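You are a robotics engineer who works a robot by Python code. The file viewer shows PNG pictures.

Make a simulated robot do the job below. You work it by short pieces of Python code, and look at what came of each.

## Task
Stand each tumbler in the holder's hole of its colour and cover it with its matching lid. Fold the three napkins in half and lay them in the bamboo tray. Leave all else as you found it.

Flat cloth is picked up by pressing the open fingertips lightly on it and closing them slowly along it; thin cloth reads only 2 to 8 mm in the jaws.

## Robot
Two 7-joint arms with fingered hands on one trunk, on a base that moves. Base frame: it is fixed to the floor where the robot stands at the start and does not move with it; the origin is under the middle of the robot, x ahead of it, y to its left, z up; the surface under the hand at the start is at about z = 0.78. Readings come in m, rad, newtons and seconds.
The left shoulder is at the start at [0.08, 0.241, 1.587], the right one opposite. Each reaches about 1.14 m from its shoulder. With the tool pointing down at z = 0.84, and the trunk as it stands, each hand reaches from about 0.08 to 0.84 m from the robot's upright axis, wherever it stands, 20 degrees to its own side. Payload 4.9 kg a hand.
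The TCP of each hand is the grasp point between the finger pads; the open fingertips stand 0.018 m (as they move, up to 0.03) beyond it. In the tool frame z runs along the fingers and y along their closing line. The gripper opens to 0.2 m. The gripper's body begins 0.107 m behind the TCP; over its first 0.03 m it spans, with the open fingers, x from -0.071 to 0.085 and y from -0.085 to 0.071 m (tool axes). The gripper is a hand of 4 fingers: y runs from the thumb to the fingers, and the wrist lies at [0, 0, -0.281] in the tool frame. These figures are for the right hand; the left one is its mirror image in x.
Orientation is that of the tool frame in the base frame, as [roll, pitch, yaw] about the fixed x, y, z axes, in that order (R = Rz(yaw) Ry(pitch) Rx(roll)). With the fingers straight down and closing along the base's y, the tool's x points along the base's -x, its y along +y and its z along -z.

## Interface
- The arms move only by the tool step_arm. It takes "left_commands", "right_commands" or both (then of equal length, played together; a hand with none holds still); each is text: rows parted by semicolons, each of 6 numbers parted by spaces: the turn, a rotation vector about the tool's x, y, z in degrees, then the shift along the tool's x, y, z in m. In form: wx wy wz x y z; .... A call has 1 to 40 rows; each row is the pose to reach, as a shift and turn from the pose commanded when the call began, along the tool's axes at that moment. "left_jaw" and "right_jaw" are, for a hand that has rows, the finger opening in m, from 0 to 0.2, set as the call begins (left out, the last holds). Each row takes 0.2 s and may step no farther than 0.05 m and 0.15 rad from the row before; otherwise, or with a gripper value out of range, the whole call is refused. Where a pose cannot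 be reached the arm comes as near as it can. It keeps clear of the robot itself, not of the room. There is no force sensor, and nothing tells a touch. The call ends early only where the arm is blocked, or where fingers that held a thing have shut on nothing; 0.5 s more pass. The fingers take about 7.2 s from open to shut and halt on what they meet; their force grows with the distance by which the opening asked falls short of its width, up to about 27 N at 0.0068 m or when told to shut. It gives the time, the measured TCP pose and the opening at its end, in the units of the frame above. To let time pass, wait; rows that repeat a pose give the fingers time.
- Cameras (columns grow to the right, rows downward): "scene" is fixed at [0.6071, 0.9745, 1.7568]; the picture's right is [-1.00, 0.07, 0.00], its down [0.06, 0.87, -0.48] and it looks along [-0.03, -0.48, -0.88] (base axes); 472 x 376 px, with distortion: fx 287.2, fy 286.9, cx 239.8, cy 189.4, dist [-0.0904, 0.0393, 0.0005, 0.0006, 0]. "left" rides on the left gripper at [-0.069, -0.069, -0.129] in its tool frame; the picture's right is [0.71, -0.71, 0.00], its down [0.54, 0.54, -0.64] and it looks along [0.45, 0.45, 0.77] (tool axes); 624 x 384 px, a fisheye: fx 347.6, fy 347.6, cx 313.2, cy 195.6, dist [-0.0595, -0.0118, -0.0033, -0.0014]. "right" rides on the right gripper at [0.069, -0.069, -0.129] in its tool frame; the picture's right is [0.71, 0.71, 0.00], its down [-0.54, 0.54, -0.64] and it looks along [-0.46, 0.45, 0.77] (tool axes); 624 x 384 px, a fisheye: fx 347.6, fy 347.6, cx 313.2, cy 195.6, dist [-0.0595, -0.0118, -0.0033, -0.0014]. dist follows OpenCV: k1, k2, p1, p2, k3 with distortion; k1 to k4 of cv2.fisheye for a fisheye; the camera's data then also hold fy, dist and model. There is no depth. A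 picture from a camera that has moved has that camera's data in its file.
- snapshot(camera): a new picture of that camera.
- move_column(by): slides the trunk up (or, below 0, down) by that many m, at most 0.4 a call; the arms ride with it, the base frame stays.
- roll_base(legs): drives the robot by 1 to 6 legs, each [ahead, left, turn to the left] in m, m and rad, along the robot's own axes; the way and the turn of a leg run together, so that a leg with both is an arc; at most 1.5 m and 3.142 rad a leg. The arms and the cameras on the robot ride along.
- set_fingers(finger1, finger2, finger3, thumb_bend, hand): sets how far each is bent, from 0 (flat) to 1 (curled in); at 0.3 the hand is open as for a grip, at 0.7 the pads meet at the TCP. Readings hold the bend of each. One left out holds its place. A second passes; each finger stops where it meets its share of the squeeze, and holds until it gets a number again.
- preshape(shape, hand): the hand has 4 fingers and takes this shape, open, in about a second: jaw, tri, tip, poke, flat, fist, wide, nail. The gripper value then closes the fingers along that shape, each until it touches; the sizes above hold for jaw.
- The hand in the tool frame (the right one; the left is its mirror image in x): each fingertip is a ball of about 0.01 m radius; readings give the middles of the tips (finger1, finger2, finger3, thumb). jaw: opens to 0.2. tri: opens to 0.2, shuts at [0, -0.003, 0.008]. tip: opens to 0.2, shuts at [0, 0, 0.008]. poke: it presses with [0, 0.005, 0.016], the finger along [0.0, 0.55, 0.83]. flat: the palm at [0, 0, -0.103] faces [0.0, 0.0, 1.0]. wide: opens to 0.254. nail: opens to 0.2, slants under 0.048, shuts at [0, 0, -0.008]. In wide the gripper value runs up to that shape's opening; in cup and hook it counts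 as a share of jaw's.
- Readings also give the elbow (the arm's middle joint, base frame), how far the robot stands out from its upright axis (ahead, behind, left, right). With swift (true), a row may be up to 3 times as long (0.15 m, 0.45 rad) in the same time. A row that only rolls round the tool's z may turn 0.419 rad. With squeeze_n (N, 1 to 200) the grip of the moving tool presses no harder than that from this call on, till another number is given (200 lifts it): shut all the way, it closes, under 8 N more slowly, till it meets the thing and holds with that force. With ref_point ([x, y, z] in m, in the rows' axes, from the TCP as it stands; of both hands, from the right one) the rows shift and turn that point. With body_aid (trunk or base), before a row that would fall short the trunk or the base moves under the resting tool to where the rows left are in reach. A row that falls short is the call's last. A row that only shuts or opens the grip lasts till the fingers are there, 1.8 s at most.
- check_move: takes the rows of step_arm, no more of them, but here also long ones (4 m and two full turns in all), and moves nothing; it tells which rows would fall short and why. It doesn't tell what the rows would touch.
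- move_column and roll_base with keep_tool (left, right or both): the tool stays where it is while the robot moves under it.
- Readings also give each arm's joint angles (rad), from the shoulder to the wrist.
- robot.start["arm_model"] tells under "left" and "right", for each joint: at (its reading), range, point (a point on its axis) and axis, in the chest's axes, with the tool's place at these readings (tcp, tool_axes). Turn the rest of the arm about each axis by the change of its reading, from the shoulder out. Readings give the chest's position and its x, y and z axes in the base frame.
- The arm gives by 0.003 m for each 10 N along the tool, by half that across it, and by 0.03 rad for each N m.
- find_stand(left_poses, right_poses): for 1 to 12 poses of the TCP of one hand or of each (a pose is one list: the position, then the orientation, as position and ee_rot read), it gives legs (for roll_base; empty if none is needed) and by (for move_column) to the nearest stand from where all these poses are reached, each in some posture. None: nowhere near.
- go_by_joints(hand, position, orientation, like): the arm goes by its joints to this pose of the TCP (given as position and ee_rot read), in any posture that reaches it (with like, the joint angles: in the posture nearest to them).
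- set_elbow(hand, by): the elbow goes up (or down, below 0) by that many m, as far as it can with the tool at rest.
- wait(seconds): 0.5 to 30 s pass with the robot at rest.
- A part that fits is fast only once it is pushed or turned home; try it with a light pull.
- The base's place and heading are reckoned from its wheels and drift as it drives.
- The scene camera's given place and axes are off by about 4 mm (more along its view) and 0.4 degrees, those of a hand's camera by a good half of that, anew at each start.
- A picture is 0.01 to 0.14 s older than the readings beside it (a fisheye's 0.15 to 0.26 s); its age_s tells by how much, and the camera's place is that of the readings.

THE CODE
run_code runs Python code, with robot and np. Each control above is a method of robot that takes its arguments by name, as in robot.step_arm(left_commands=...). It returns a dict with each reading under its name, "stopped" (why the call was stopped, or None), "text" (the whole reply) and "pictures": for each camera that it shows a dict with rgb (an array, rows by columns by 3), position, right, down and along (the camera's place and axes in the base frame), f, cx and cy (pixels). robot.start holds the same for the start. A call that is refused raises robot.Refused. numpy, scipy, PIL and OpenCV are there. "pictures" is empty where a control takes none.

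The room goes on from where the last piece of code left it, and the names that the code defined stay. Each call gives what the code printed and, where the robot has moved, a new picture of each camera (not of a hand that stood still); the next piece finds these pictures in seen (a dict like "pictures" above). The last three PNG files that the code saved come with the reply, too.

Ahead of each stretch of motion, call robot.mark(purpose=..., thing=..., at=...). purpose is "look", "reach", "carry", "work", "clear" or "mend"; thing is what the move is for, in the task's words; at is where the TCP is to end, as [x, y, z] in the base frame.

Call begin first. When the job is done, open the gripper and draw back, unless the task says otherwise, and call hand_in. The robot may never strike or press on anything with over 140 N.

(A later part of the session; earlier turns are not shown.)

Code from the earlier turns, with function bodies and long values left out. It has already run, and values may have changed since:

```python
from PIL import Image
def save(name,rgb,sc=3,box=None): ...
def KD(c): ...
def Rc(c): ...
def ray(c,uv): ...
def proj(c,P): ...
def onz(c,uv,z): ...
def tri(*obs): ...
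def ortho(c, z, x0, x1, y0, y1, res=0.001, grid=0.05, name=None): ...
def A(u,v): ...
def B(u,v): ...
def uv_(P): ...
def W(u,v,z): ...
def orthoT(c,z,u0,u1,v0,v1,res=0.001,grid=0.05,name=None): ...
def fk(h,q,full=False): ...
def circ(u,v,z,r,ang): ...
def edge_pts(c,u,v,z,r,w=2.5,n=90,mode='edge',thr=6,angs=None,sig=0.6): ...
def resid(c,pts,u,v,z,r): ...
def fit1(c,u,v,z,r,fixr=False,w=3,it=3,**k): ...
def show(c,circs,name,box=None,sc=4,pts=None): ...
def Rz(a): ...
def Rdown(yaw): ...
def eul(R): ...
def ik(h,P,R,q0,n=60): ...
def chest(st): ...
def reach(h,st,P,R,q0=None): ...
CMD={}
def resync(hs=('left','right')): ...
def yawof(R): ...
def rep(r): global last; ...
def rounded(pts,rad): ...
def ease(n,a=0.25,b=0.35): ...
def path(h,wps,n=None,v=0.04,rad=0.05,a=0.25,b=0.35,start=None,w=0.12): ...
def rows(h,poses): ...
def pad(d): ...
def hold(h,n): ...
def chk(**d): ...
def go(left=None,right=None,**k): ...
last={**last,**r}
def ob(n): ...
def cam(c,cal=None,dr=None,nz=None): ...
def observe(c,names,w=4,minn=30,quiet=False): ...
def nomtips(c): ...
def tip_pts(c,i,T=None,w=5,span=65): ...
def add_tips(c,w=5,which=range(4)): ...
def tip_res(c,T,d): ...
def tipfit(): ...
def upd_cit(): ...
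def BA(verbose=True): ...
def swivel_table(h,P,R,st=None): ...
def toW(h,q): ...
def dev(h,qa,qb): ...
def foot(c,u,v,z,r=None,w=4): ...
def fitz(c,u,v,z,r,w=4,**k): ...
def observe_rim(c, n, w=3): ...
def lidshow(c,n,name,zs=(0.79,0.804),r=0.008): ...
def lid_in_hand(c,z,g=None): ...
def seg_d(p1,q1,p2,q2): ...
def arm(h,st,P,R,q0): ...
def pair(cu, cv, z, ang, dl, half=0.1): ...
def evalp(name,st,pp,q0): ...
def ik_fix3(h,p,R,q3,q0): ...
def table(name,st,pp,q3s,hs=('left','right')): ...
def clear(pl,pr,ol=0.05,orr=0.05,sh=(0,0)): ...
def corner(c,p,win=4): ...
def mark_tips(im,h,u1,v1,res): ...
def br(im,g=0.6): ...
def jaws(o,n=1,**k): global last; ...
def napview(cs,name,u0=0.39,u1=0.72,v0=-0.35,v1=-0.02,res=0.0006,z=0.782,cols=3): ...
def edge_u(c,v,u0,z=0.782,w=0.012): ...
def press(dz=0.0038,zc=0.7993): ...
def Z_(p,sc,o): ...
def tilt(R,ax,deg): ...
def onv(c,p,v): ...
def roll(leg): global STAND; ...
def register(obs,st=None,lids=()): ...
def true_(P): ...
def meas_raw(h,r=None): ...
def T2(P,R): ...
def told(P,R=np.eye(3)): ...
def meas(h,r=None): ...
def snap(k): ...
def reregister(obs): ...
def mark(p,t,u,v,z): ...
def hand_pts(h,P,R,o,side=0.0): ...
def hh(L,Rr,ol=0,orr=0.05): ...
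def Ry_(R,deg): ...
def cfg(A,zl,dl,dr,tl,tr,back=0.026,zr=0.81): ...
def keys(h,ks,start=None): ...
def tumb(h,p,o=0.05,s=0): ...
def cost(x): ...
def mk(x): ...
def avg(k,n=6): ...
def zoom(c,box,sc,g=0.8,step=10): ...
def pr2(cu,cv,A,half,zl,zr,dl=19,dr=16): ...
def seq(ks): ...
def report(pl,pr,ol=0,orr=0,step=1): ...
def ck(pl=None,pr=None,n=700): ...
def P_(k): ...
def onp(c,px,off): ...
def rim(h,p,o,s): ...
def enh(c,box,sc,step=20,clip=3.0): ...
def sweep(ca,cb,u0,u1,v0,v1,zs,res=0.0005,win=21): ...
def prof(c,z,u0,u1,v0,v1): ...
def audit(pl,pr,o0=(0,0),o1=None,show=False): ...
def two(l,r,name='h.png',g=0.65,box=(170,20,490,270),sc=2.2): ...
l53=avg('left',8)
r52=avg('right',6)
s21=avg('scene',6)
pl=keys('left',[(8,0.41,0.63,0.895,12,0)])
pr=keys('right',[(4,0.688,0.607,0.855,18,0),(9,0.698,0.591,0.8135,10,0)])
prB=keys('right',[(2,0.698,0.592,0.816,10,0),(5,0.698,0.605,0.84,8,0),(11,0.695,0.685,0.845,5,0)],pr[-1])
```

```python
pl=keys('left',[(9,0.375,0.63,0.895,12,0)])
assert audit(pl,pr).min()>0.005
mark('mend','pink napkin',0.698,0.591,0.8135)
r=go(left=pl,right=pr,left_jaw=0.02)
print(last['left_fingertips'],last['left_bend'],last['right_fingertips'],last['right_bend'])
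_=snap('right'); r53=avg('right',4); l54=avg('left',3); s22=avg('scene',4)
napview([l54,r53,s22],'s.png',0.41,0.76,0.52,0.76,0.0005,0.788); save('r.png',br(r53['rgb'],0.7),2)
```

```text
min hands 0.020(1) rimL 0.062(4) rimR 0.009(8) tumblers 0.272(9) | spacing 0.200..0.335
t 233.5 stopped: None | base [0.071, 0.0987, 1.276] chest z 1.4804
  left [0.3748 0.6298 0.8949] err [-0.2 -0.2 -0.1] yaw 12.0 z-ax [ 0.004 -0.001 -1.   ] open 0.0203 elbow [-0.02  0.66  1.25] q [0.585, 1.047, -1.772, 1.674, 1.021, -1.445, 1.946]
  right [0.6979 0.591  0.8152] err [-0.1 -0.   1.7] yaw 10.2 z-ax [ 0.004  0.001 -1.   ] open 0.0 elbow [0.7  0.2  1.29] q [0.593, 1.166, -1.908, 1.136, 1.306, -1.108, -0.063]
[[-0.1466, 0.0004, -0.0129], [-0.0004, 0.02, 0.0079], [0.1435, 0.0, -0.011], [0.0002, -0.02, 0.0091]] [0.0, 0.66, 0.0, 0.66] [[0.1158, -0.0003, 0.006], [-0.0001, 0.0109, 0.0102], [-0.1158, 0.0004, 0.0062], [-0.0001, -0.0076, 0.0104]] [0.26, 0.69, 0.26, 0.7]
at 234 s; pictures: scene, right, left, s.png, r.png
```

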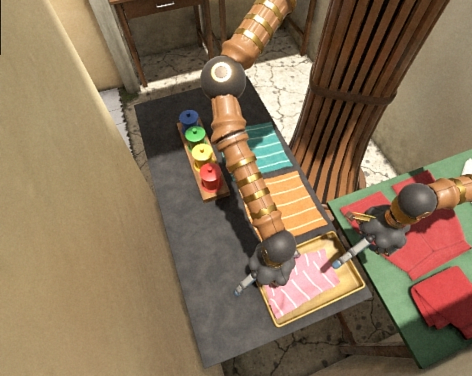

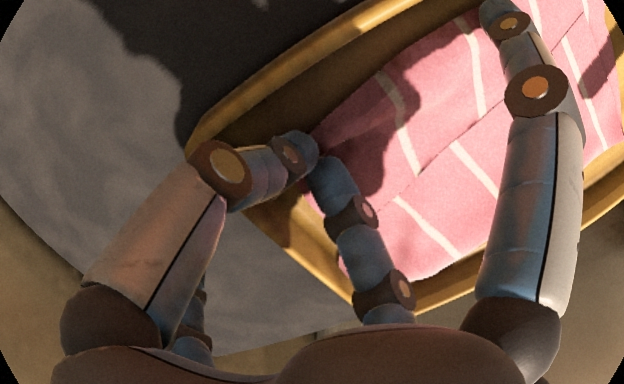

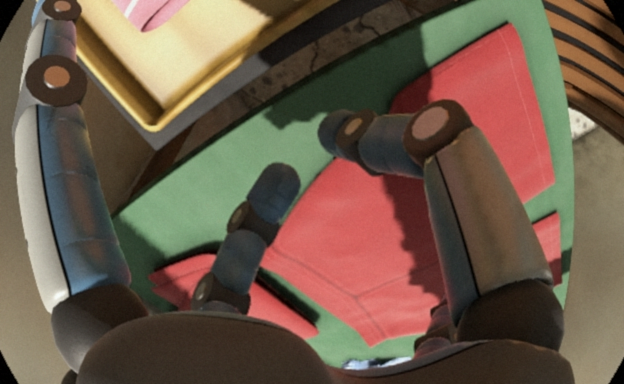

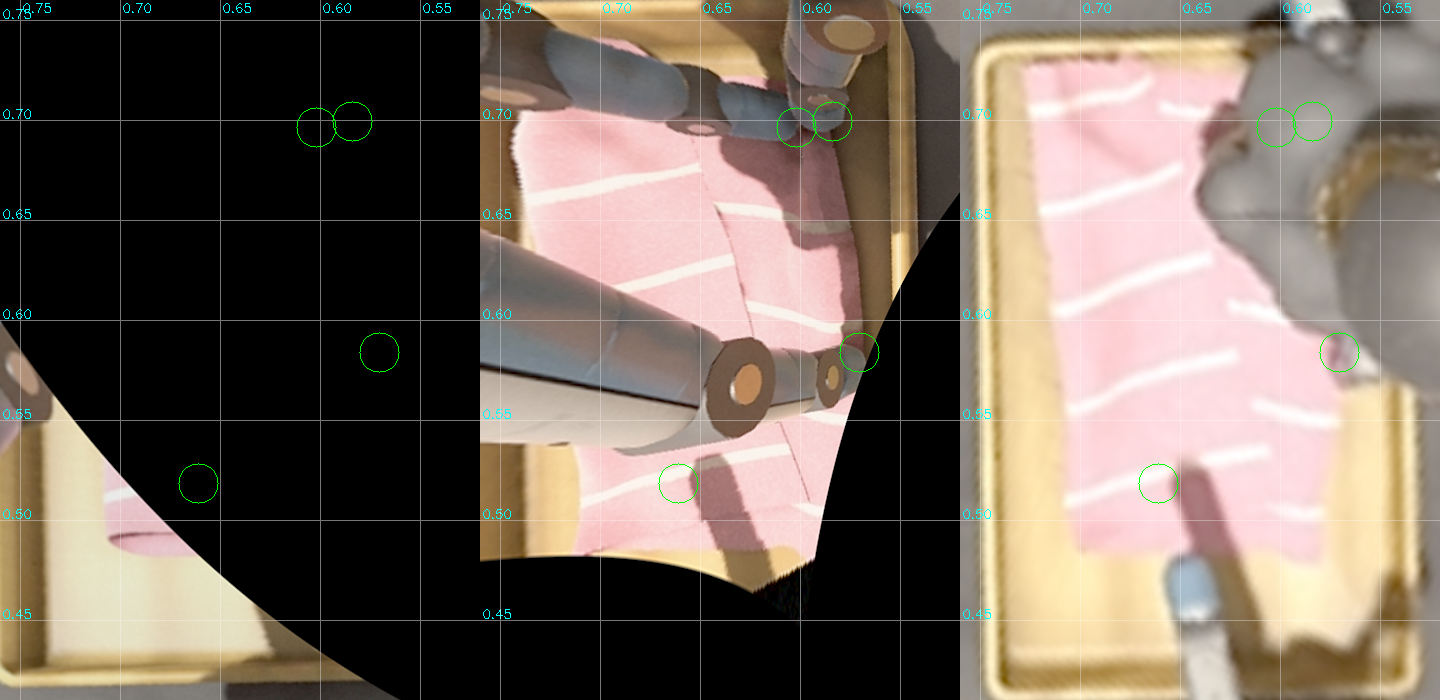

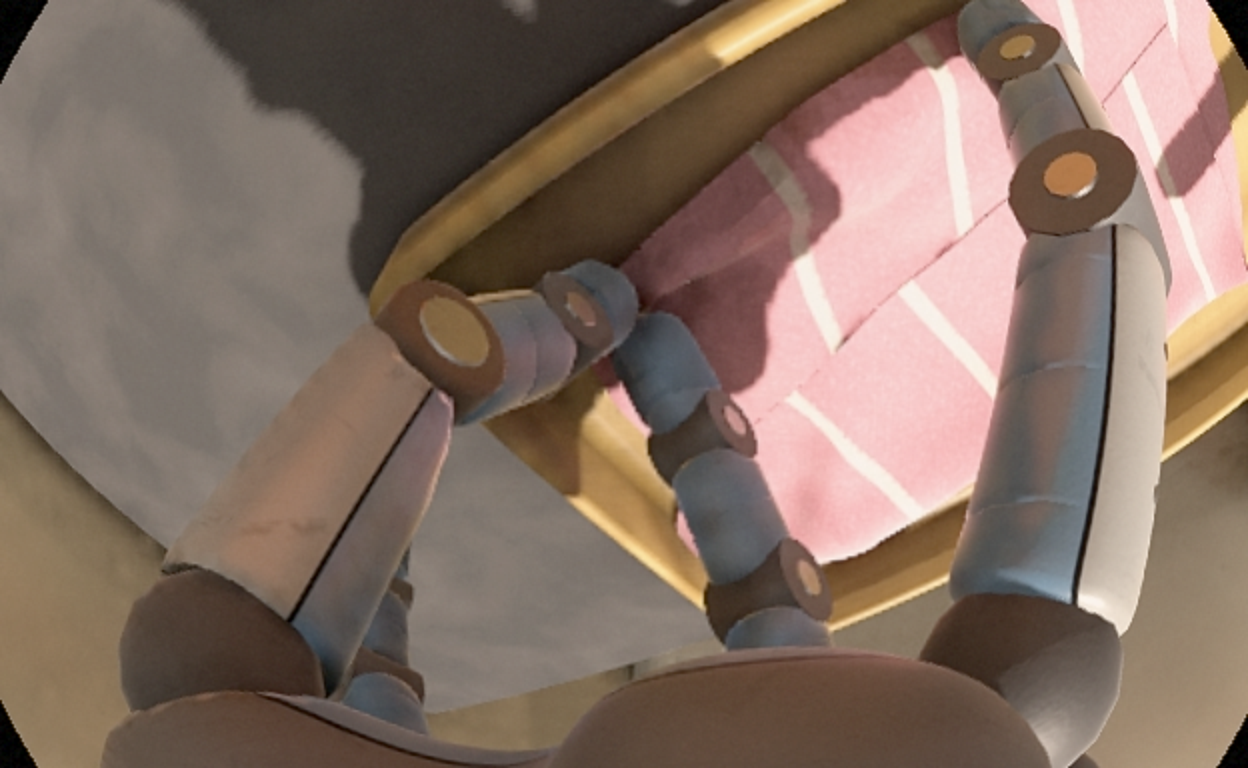

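```python
prB=keys('right',[(2,0.698,0.593,0.817,10,0),(5,0.697,0.607,0.838,8,0),(11,0.688,0.68,0.832,8,0)])
assert audit(None,prB,(0.02,0),(0.02,0.03)).min()>0.005
mark('mend','pink napkin top corner',0.688,0.68,0.81)
r=go(right=prB,right_jaw=0.03)
_=snap('right'); r54=avg('right',6); s23=avg('scene',4)
napview([r54,s23],'s.png',0.41,0.76,0.52,0.76,0.0005,0.79,2); Image.fromarray(enh(r54,(160,0,520,280),4,clip=2)).save('r.png')
```

```text
min hands 0.031(11) rimL 0.075(1) rimR 0.006(1) tumblers 0.273(1) | spacing 0.323..0.335
t 236.7 stopped: None | base [0.071, 0.0987, 1.276] chest z 1.4814
  left [0.3744 0.6303 0.895 ] err [-0.6  0.3  0. ] yaw 12.0 z-ax [ 0.005 -0.003 -1.   ] open 0.0203 elbow [-0.02  0.66  1.25] q [0.585, 1.045, -1.772, 1.674, 1.021, -1.443, 1.946]
  right [0.6884 0.68   0.8338] err [0.4 0.  1.8] yaw 8.0 z-ax [ 0.004  0.007 -1.   ] open 0.0298 elbow [0.64 0.29 1.3 ] q [0.347, 1.164, -1.787, 0.805, 1.4, -1.129, -0.159]
at 237 s; pictures: scene, right, s.png, r.png
```

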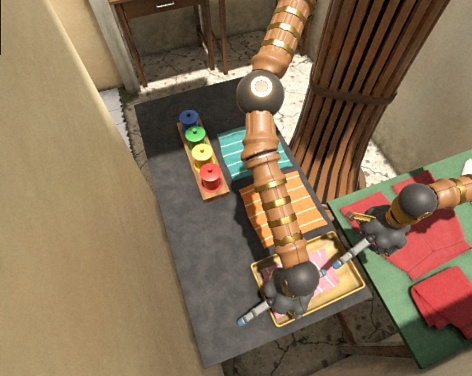

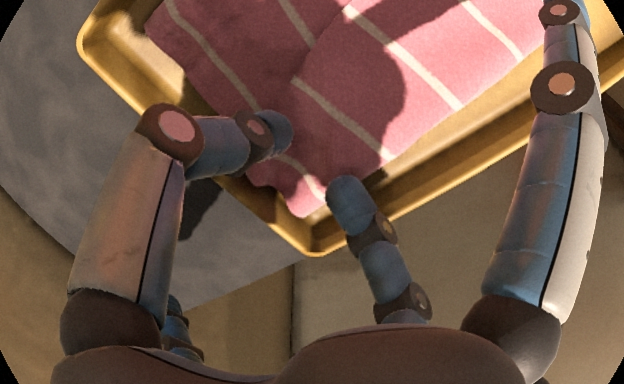

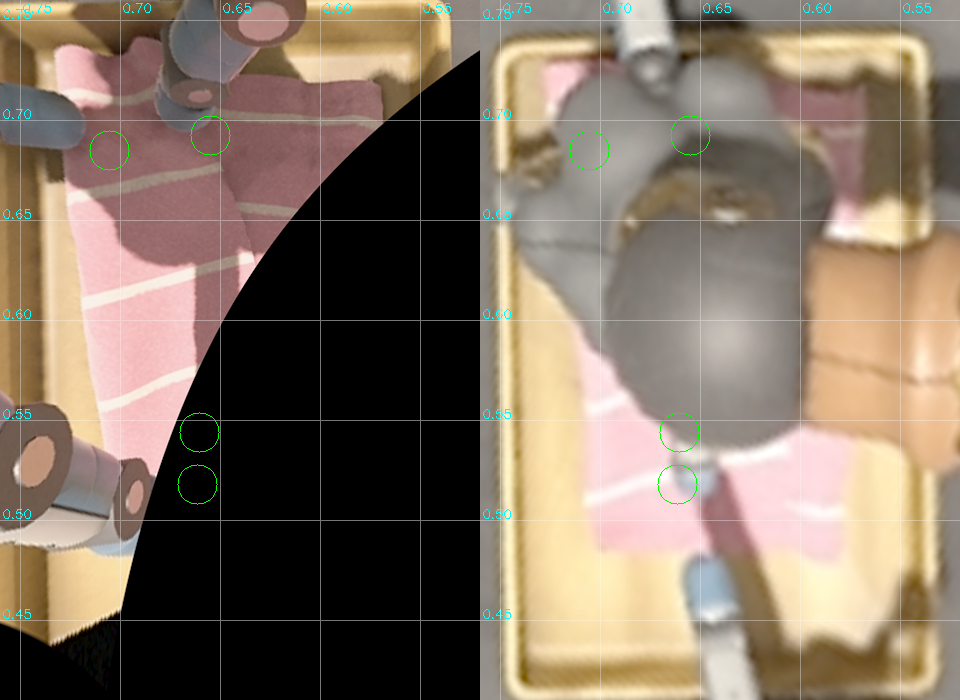

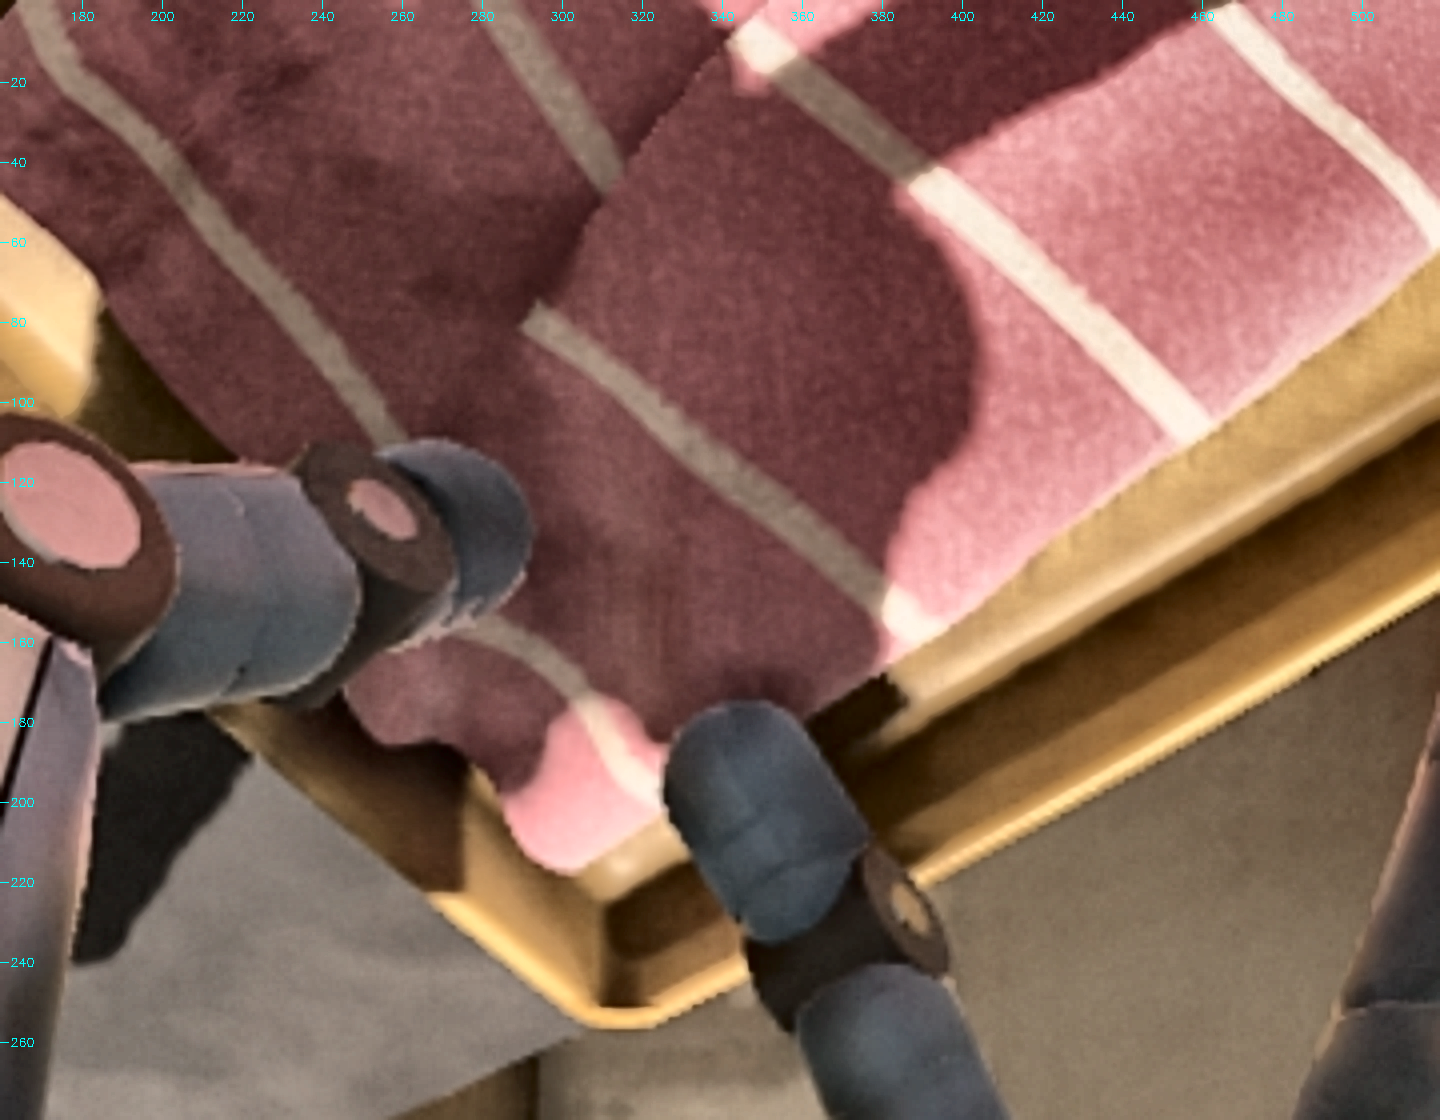

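```python
pr=keys('right',[(2,0.687,0.681,0.828,12,0),(7,0.6846,0.6836,0.8049,18,0)])
assert audit(None,pr,(0.02,0.03),(0.02,0.015)).min()>0.005
mark('mend','pink napkin top layer',0.667,0.5975,0.807)
r=go(right=pr,right_jaw=0.015); print(last['right_fingertips'],last['right_bend'])
_=snap('right'); r55=avg('right',3)
dzr=meas('right')[0][2]-CMD['right'][0][2]; print(dzr)
```

```text
min hands 0.032(1) rimL 0.075(1) rimR 0.014(7) tumblers 0.353(7) | spacing 0.323..0.327
t 238.4 stopped: None | base [0.071, 0.0987, 1.276] chest z 1.4814
  left [0.3743 0.6305 0.895 ] err [-0.7  0.5  0. ] yaw 12.0 z-ax [ 0.005 -0.003 -1.   ] open 0.0203 elbow [-0.02  0.66  1.25] q [0.585, 1.045, -1.772, 1.674, 1.021, -1.443, 1.946]
  right [0.6848 0.684  0.8069] err [0.2 0.4 2. ] yaw 17.8 z-ax [ 0.004  0.005 -1.   ] open 0.0148 elbow [0.62 0.3  1.28] q [0.281, 1.124, -1.761, 0.681, 1.408, -1.101, -0.387]
[[0.1451, 0.0008, -0.013], [0.0, 0.0174, 0.0082], [-0.1467, 0.0003, -0.0142], [-0.0002, -0.0169, 0.0074]] [0.0, 0.67, 0.0, 0.67]
0.0020000000000000018
at 238 s; pictures: scene, right
```

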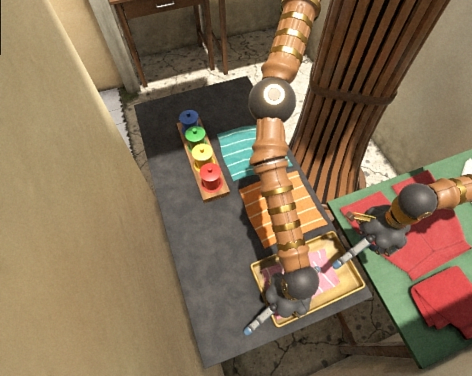

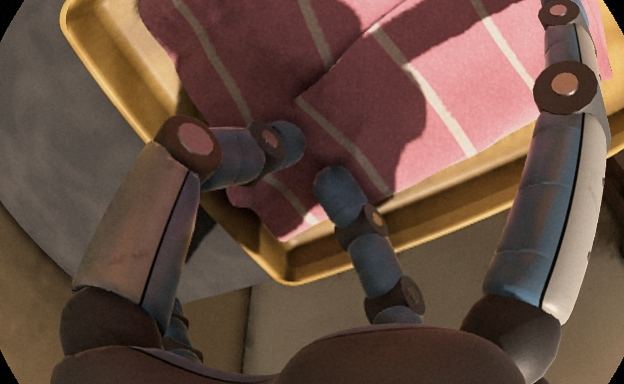

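```python
pr=keys('right',[(6,0.677,0.645,0.8049,9,0)])
assert audit(None,pr,(0.02,0.015)).min()>0.005
r=go(right=pr); print(last['right_fingertips'],last['right_bend'])
_=snap('right'); r56=avg('right',4); s24=avg('scene',4)
napview([r55,r56,s24],'s.png',0.41,0.76,0.52,0.76,0.0005,0.789,3)
```

```text
min hands 0.042(4) rimL 0.075(1) rimR 0.016(1) tumblers 0.329(6) | spacing 0.316..0.326
t 239.8 stopped: None | base [0.071, 0.0987, 1.276] chest z 1.4807
  left [0.3745 0.6302 0.8951] err [-0.5  0.2  0.1] yaw 12.0 z-ax [ 0.004 -0.001 -1.   ] open 0.0203 elbow [-0.02  0.66  1.25] q [0.585, 1.047, -1.772, 1.674, 1.021, -1.445, 1.946]
  right [0.6776 0.6449 0.8066] err [ 0.6 -0.1  1.7] yaw 9.2 z-ax [ 0.004  0.007 -1.   ] open 0.015 elbow [0.66 0.26 1.28] q [0.433, 1.138, -1.843, 0.939, 1.344, -1.098, -0.099]
[[0.1451, 0.0008, -0.013], [0.0, 0.0174, 0.0082], [-0.1463, -0.0003, -0.0132], [-0.0002, -0.0169, 0.0074]] [0.0, 0.67, 0.0, 0.67]
at 240 s; pictures: scene, right, s.png
```

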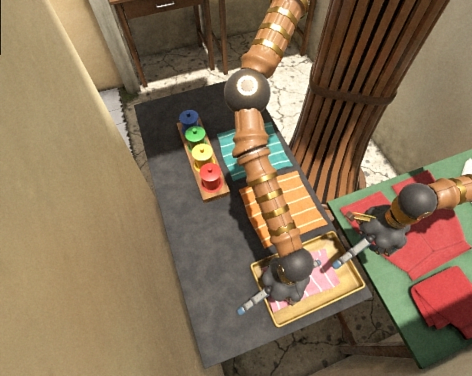

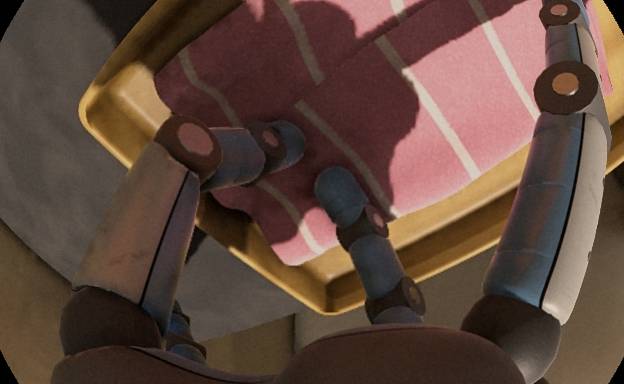

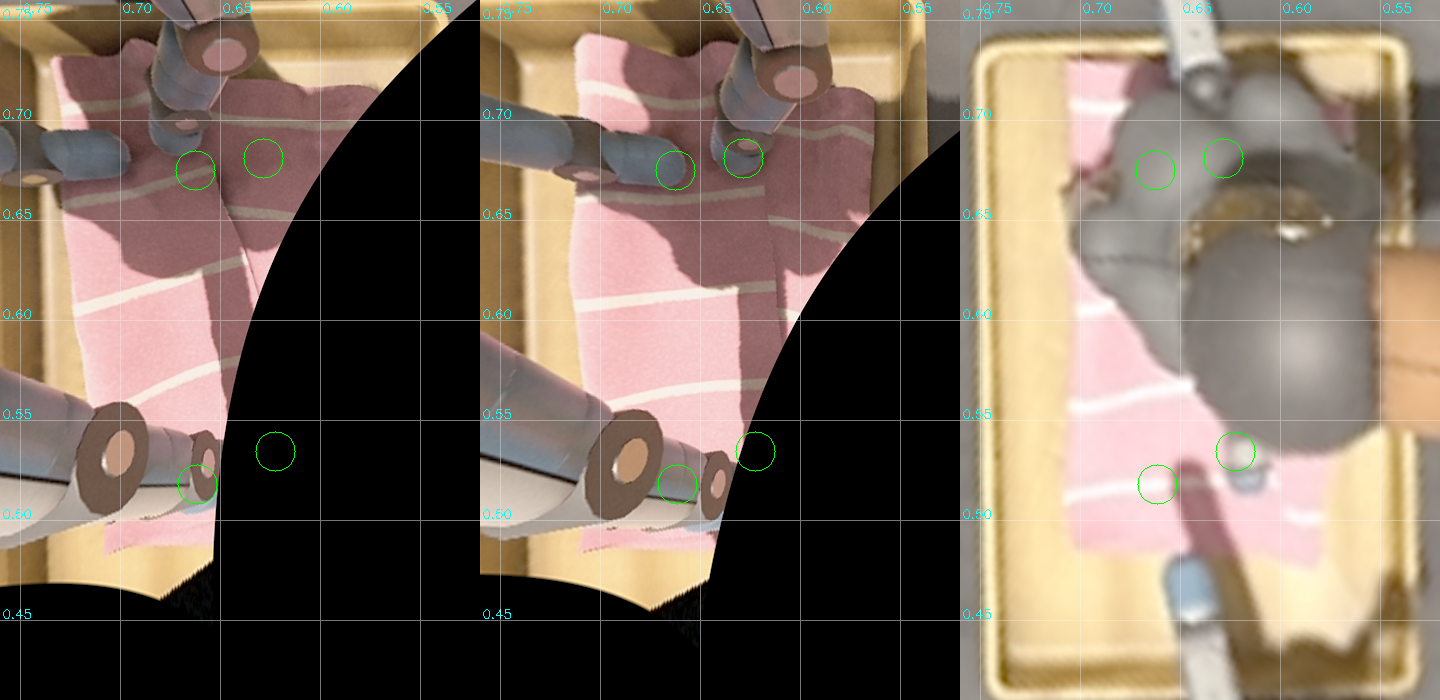

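```python
pr=keys('right',[(7,0.667,0.6,0.8054,0,0)])
assert audit(None,pr,(0.02,0.015)).min()>0.003
r=go(right=pr); print(last['right_fingertips'],last['right_bend'])
_=snap('right'); r57=avg('right',4); s25=avg('scene',4)
napview([r57,s25],'s.png',0.41,0.76,0.52,0.76,0.0005,0.789,2); Image.fromarray(enh(r57,(160,0,620,330),3,clip=2)).save('r.png')
```

```text
min hands 0.043(1) rimL 0.075(1) rimR 0.005(7) tumblers 0.289(7) | spacing 0.307..0.315
t 241.8 stopped: None | base [0.071, 0.0987, 1.276] chest z 1.4802
  left [0.3747 0.6303 0.8951] err [-0.3  0.3  0.1] yaw 12.0 z-ax [ 0.004 -0.001 -1.   ] open 0.0203 elbow [-0.02  0.66  1.25] q [0.585, 1.047, -1.77, 1.674, 1.023, -1.445, 1.946]
  right [0.6675 0.5995 0.8067] err [ 0.5 -0.5  1.3] yaw -0.0 z-ax [ 0.007  0.009 -1.   ] open 0.015 elbow [0.69 0.21 1.28] q [0.569, 1.145, -1.904, 1.159, 1.265, -1.105, 0.178]
[[0.1451, 0.0008, -0.013], [0.0, 0.0174, 0.0082], [-0.1463, -0.0003, -0.0132], [-0.0002, -0.0169, 0.0074]] [0.0, 0.67, 0.0, 0.67]
at 242 s; pictures: scene, right, s.png, r.png
```

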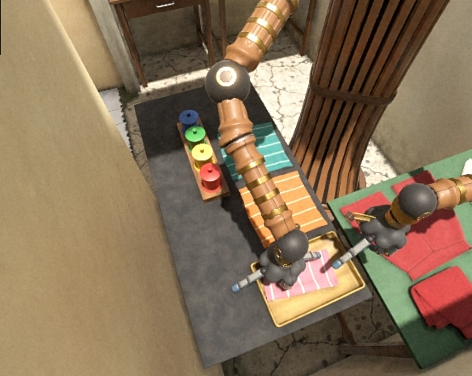

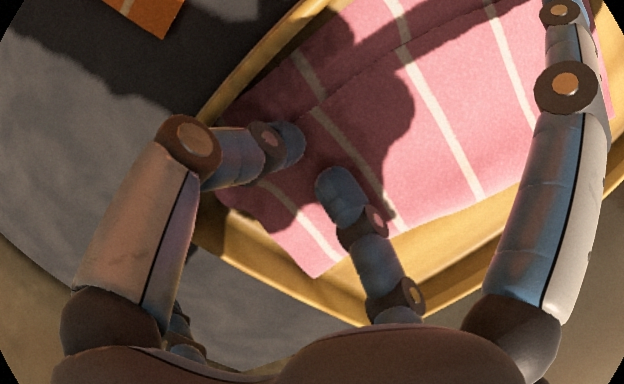

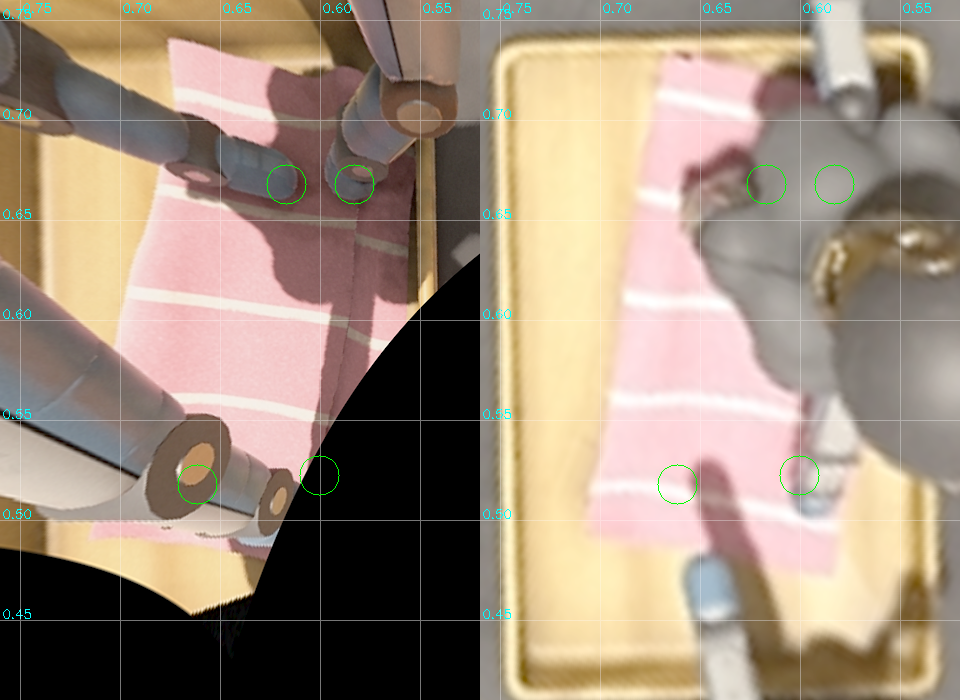

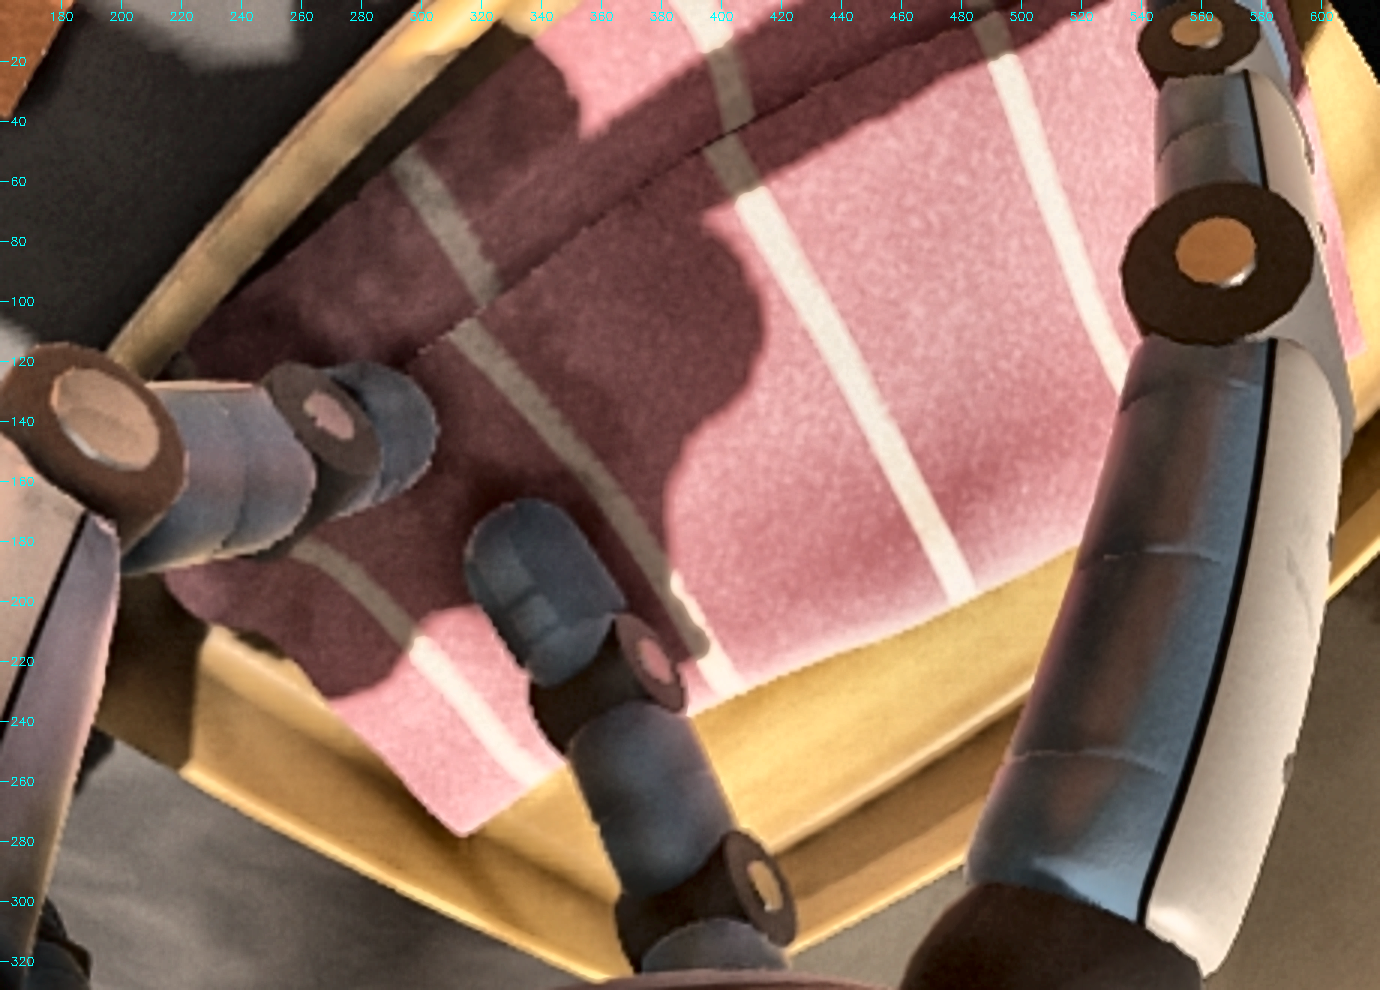

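```python
pr=keys('right',[(3,0.676,0.607,0.822,-8,0),(7,0.692,0.635,0.824,-23,0),(9,0.692,0.636,0.822,-23,0),(14,0.692,0.636,0.8054,-23,0)])
pl=keys('left',[(4,0.385,0.635,0.888,-10,0),(9,0.50,0.66,0.84,-20,0),(14,0.511,0.662,0.8067,-20,0)])
audit(pl,pr,(0.02,0.015),(0.015,0.015),True); ck(pl,pr)
pr2_=keys('right',[(7,0.688,0.607,0.8054,-20,0)],pr[-1]); pl2_=keys('left',[(7,0.507,0.618,0.8067,-18,0)],pl[-1])
audit(pl2_,pr2_,(0.015,0.015),show=True)
```

```text
[[0.043 0.075 0.009 0.29  0.306]
 [0.024 0.073 0.016 0.293 0.305]
 [0.016 0.069 0.022 0.297 0.304]
 [0.026 0.065 0.027 0.303 0.303]
 [0.036 0.054 0.034 0.314 0.293]
 [0.035 0.042 0.028 0.324 0.268]
 [0.014 0.038 0.026 0.328 0.237]
 [0.005 0.049 0.025 0.329 0.209]
 [0.004 0.054 0.025 0.329 0.194]
 [0.006 0.049 0.024 0.329 0.19 ]
 [0.008 0.043 0.023 0.329 0.187]
 [0.009 0.038 0.022 0.329 0.185]
 [0.008 0.034 0.02  0.329 0.183]
 [0.008 0.032 0.02  0.329 0.183]]
min hands 0.004(9) rimL 0.032(14) rimR 0.009(1) tumblers 0.290(1) | spacing 0.183..0.306
check: every row is in reach
[[0.007 0.032 0.02  0.328 0.183]
 [0.007 0.033 0.021 0.324 0.182]
 [0.007 0.034 0.022 0.318 0.182]
 [0.006 0.027 0.022 0.312 0.182]
 [0.006 0.02  0.018 0.306 0.182]
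 [0.005 0.015 0.014 0.302 0.181]
 [0.005 0.012 0.013 0.3   0.181]]
min hands 0.005(7) rimL 0.012(7) rimR 0.013(7) tumblers 0.300(7) | spacing 0.181..0.183
at 242 s; pictures: scene
```

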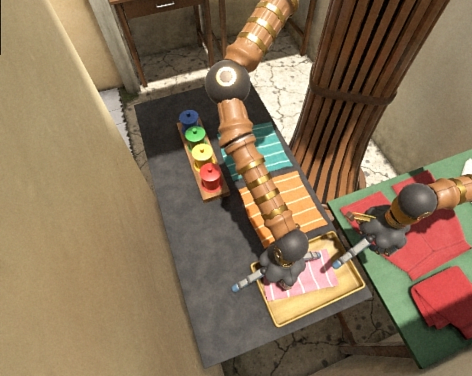

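```python
best=[]
for yl in range(-26,-11,2):
    for yr in range(-26,-11,2):
        best.append((min(hh((W(0.506,0.66,0.807),Rdown(yl)),(W(0.70,0.636,0.807),Rdown(yr)),0.015,0.015),hh((W(0.503,0.618,0.807),Rdown(yl+3)),(W(0.696,0.607,0.807),Rdown(yr+3)),0.015,0.015)),yl,yr))
print(sorted(best)[-4:])
_,yl,yr=max(best)
pr=keys('right',[(3,0.68,0.607,0.822,-8,0),(7,0.70,0.635,0.824,yr,0),(9,0.70,0.636,0.822,yr,0),(14,0.70,0.636,0.8054,yr,0)])
pl=keys('left',[(4,0.385,0.635,0.885,-10,0),(9,0.49,0.658,0.835,yl,0),(14,0.506,0.66,0.8067,yl,0)])
audit(pl,pr,(0.02,0.015),(0.015,0.015))
pr2_=keys('right',[(7,0.696,0.607,0.8054,yr+3,0)],pr[-1]); pl2_=keys('left',[(7,0.503,0.618,0.8067,yl+3,0)],pl[-1])
audit(pl2_,pr2_,(0.015,0.015))
```

```text
[(np.float64(0.018230851624432456), -22, -20), (np.float64(0.018706659803894517), -18, -24), (np.float64(0.019082316056977883), -22, -22), (np.float64(0.0191713977614989), -20, -22)]
min hands 0.016(14) rimL 0.029(7) rimR 0.009(1) tumblers 0.290(1) | spacing 0.195..0.308
min hands 0.013(7) rimL 0.015(7) rimR 0.013(7) tumblers 0.298(7) | spacing 0.193..0.195
at 242 s; pictures: none, as the robot has not moved
```

```python
mark('work','pink napkin',0.696,0.607,0.807)
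r=go(left=pl,right=pr,left_jaw=0.015)
ez={h:meas(h)[0][2]-CMD[h][0][2] for h in CMD}
zl_,zr_=[0.8068-min(ez[h],m) for h,m in(('left',0.0005),('right',0.002))]
pr2_=keys('right',[(7,0.696,0.607,zr_,yr+2,0)]); pl2_=keys('left',[(7,0.503,0.618,zl_,yl+2,0)])
assert audit(pl2_,pr2_,(0.015,0.015)).min()>0.008
r=go(left=pl2_,right=pr2_)
_=snap('right'); r58=avg('right',4); l55=avg('left',4); s26=avg('scene',4)
napview([l55,r58,s26],'s.png',0.41,0.76,0.52,0.76,0.0005,0.789,3); two(l55,r58,box=(100,0,540,300),sc=1.6)
```

```text
t 245.8 stopped: None | base [0.071, 0.0987, 1.276] chest z 1.4802
  left [0.5063 0.6598 0.8074] err [ 0.3 -0.2  0.7] yaw -20.2 z-ax [-0.001  0.002 -1.   ] open 0.0155 elbow [0.14 0.61 1.25] q [0.15, 1.054, -1.71, 1.037, 1.164, -1.204, 1.21]
  right [0.6998 0.6364 0.8076] err [-0.2  0.4  2.2] yaw -21.9 z-ax [ 0.004  0.004 -1.   ] open 0.015 elbow [0.67 0.25 1.28] q [0.461, 1.124, -1.805, 0.925, 1.319, -1.121, 0.398]
min hands 0.011(7) rimL 0.012(7) rimR 0.013(7) tumblers 0.298(7) | spacing 0.193..0.195
t 247.8 stopped: None | base [0.071, 0.0987, 1.276] chest z 1.4802
  left [0.5026 0.6184 0.8069] err [-0.4  0.4  0.6] yaw -18.1 z-ax [-0.002  0.002 -1.   ] open 0.0155 elbow [0.13 0.61 1.25] q [0.169, 1.03, -1.723, 1.147, 1.107, -1.236, 1.346]
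  right [0.6958 0.6073 0.8064] err [-0.2  0.3  1.6] yaw -20.1 z-ax [ 0.     0.006 -1.   ] open 0.015 elbow [0.68 0.22 1.28] q [0.553, 1.121, -1.838, 1.059, 1.272, -1.127, 0.426]
at 248 s; pictures: scene, right, left, s.png, h.png
```

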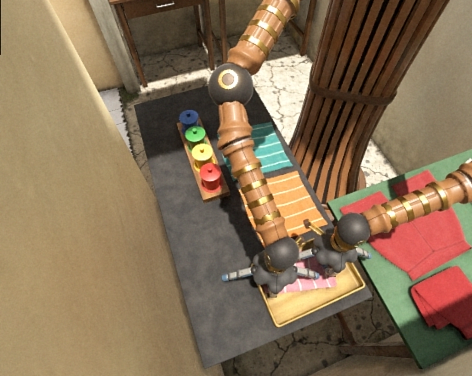

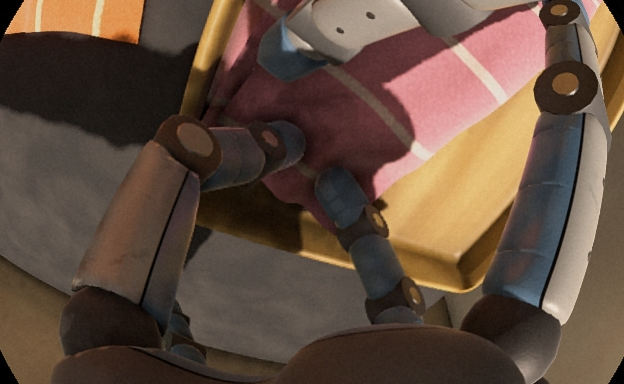

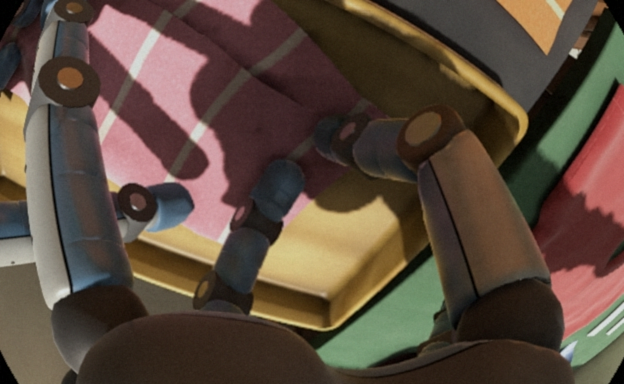

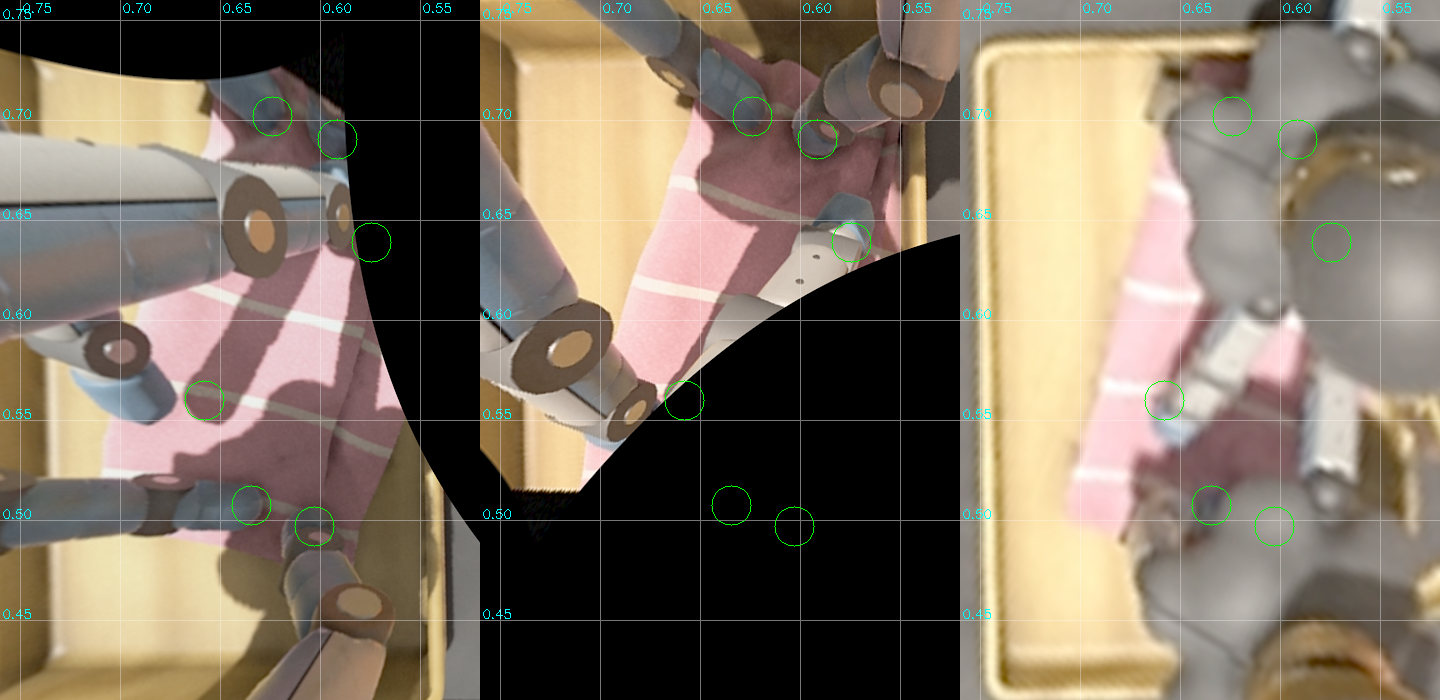

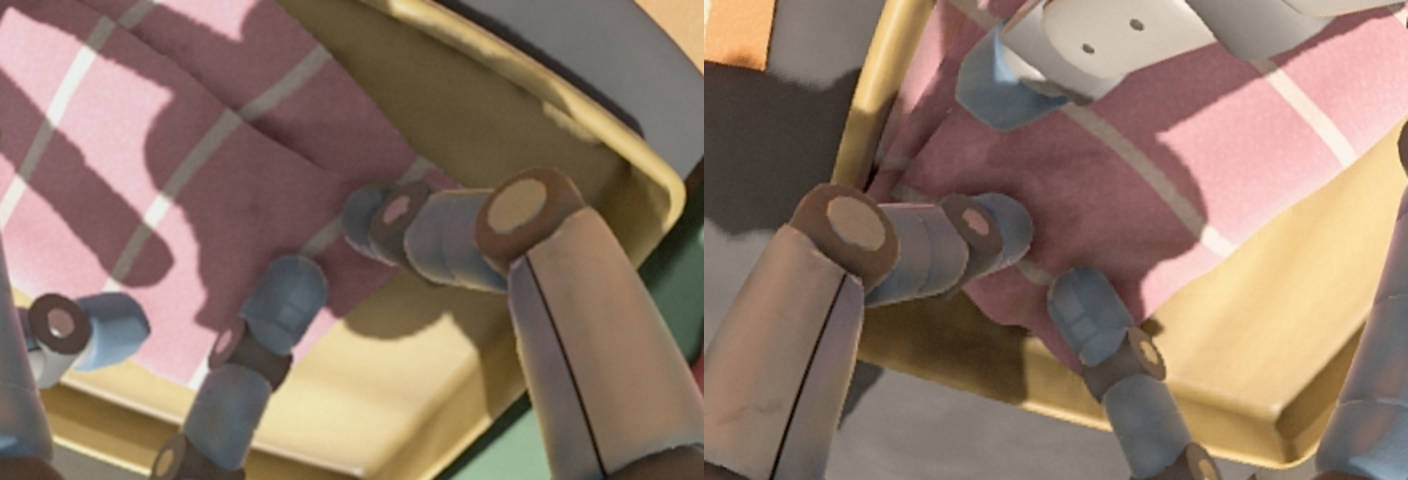

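```python
r58=avg('right',10); l55=avg('left',8)
Image.fromarray(enh(r58,(170,0,400,240),5,clip=3)).save('r.png'); Image.fromarray(enh(l55,(120,0,420,260),4,clip=3)).save('l.png')
```

```text
at 248 s; pictures: r.png, l.png
```

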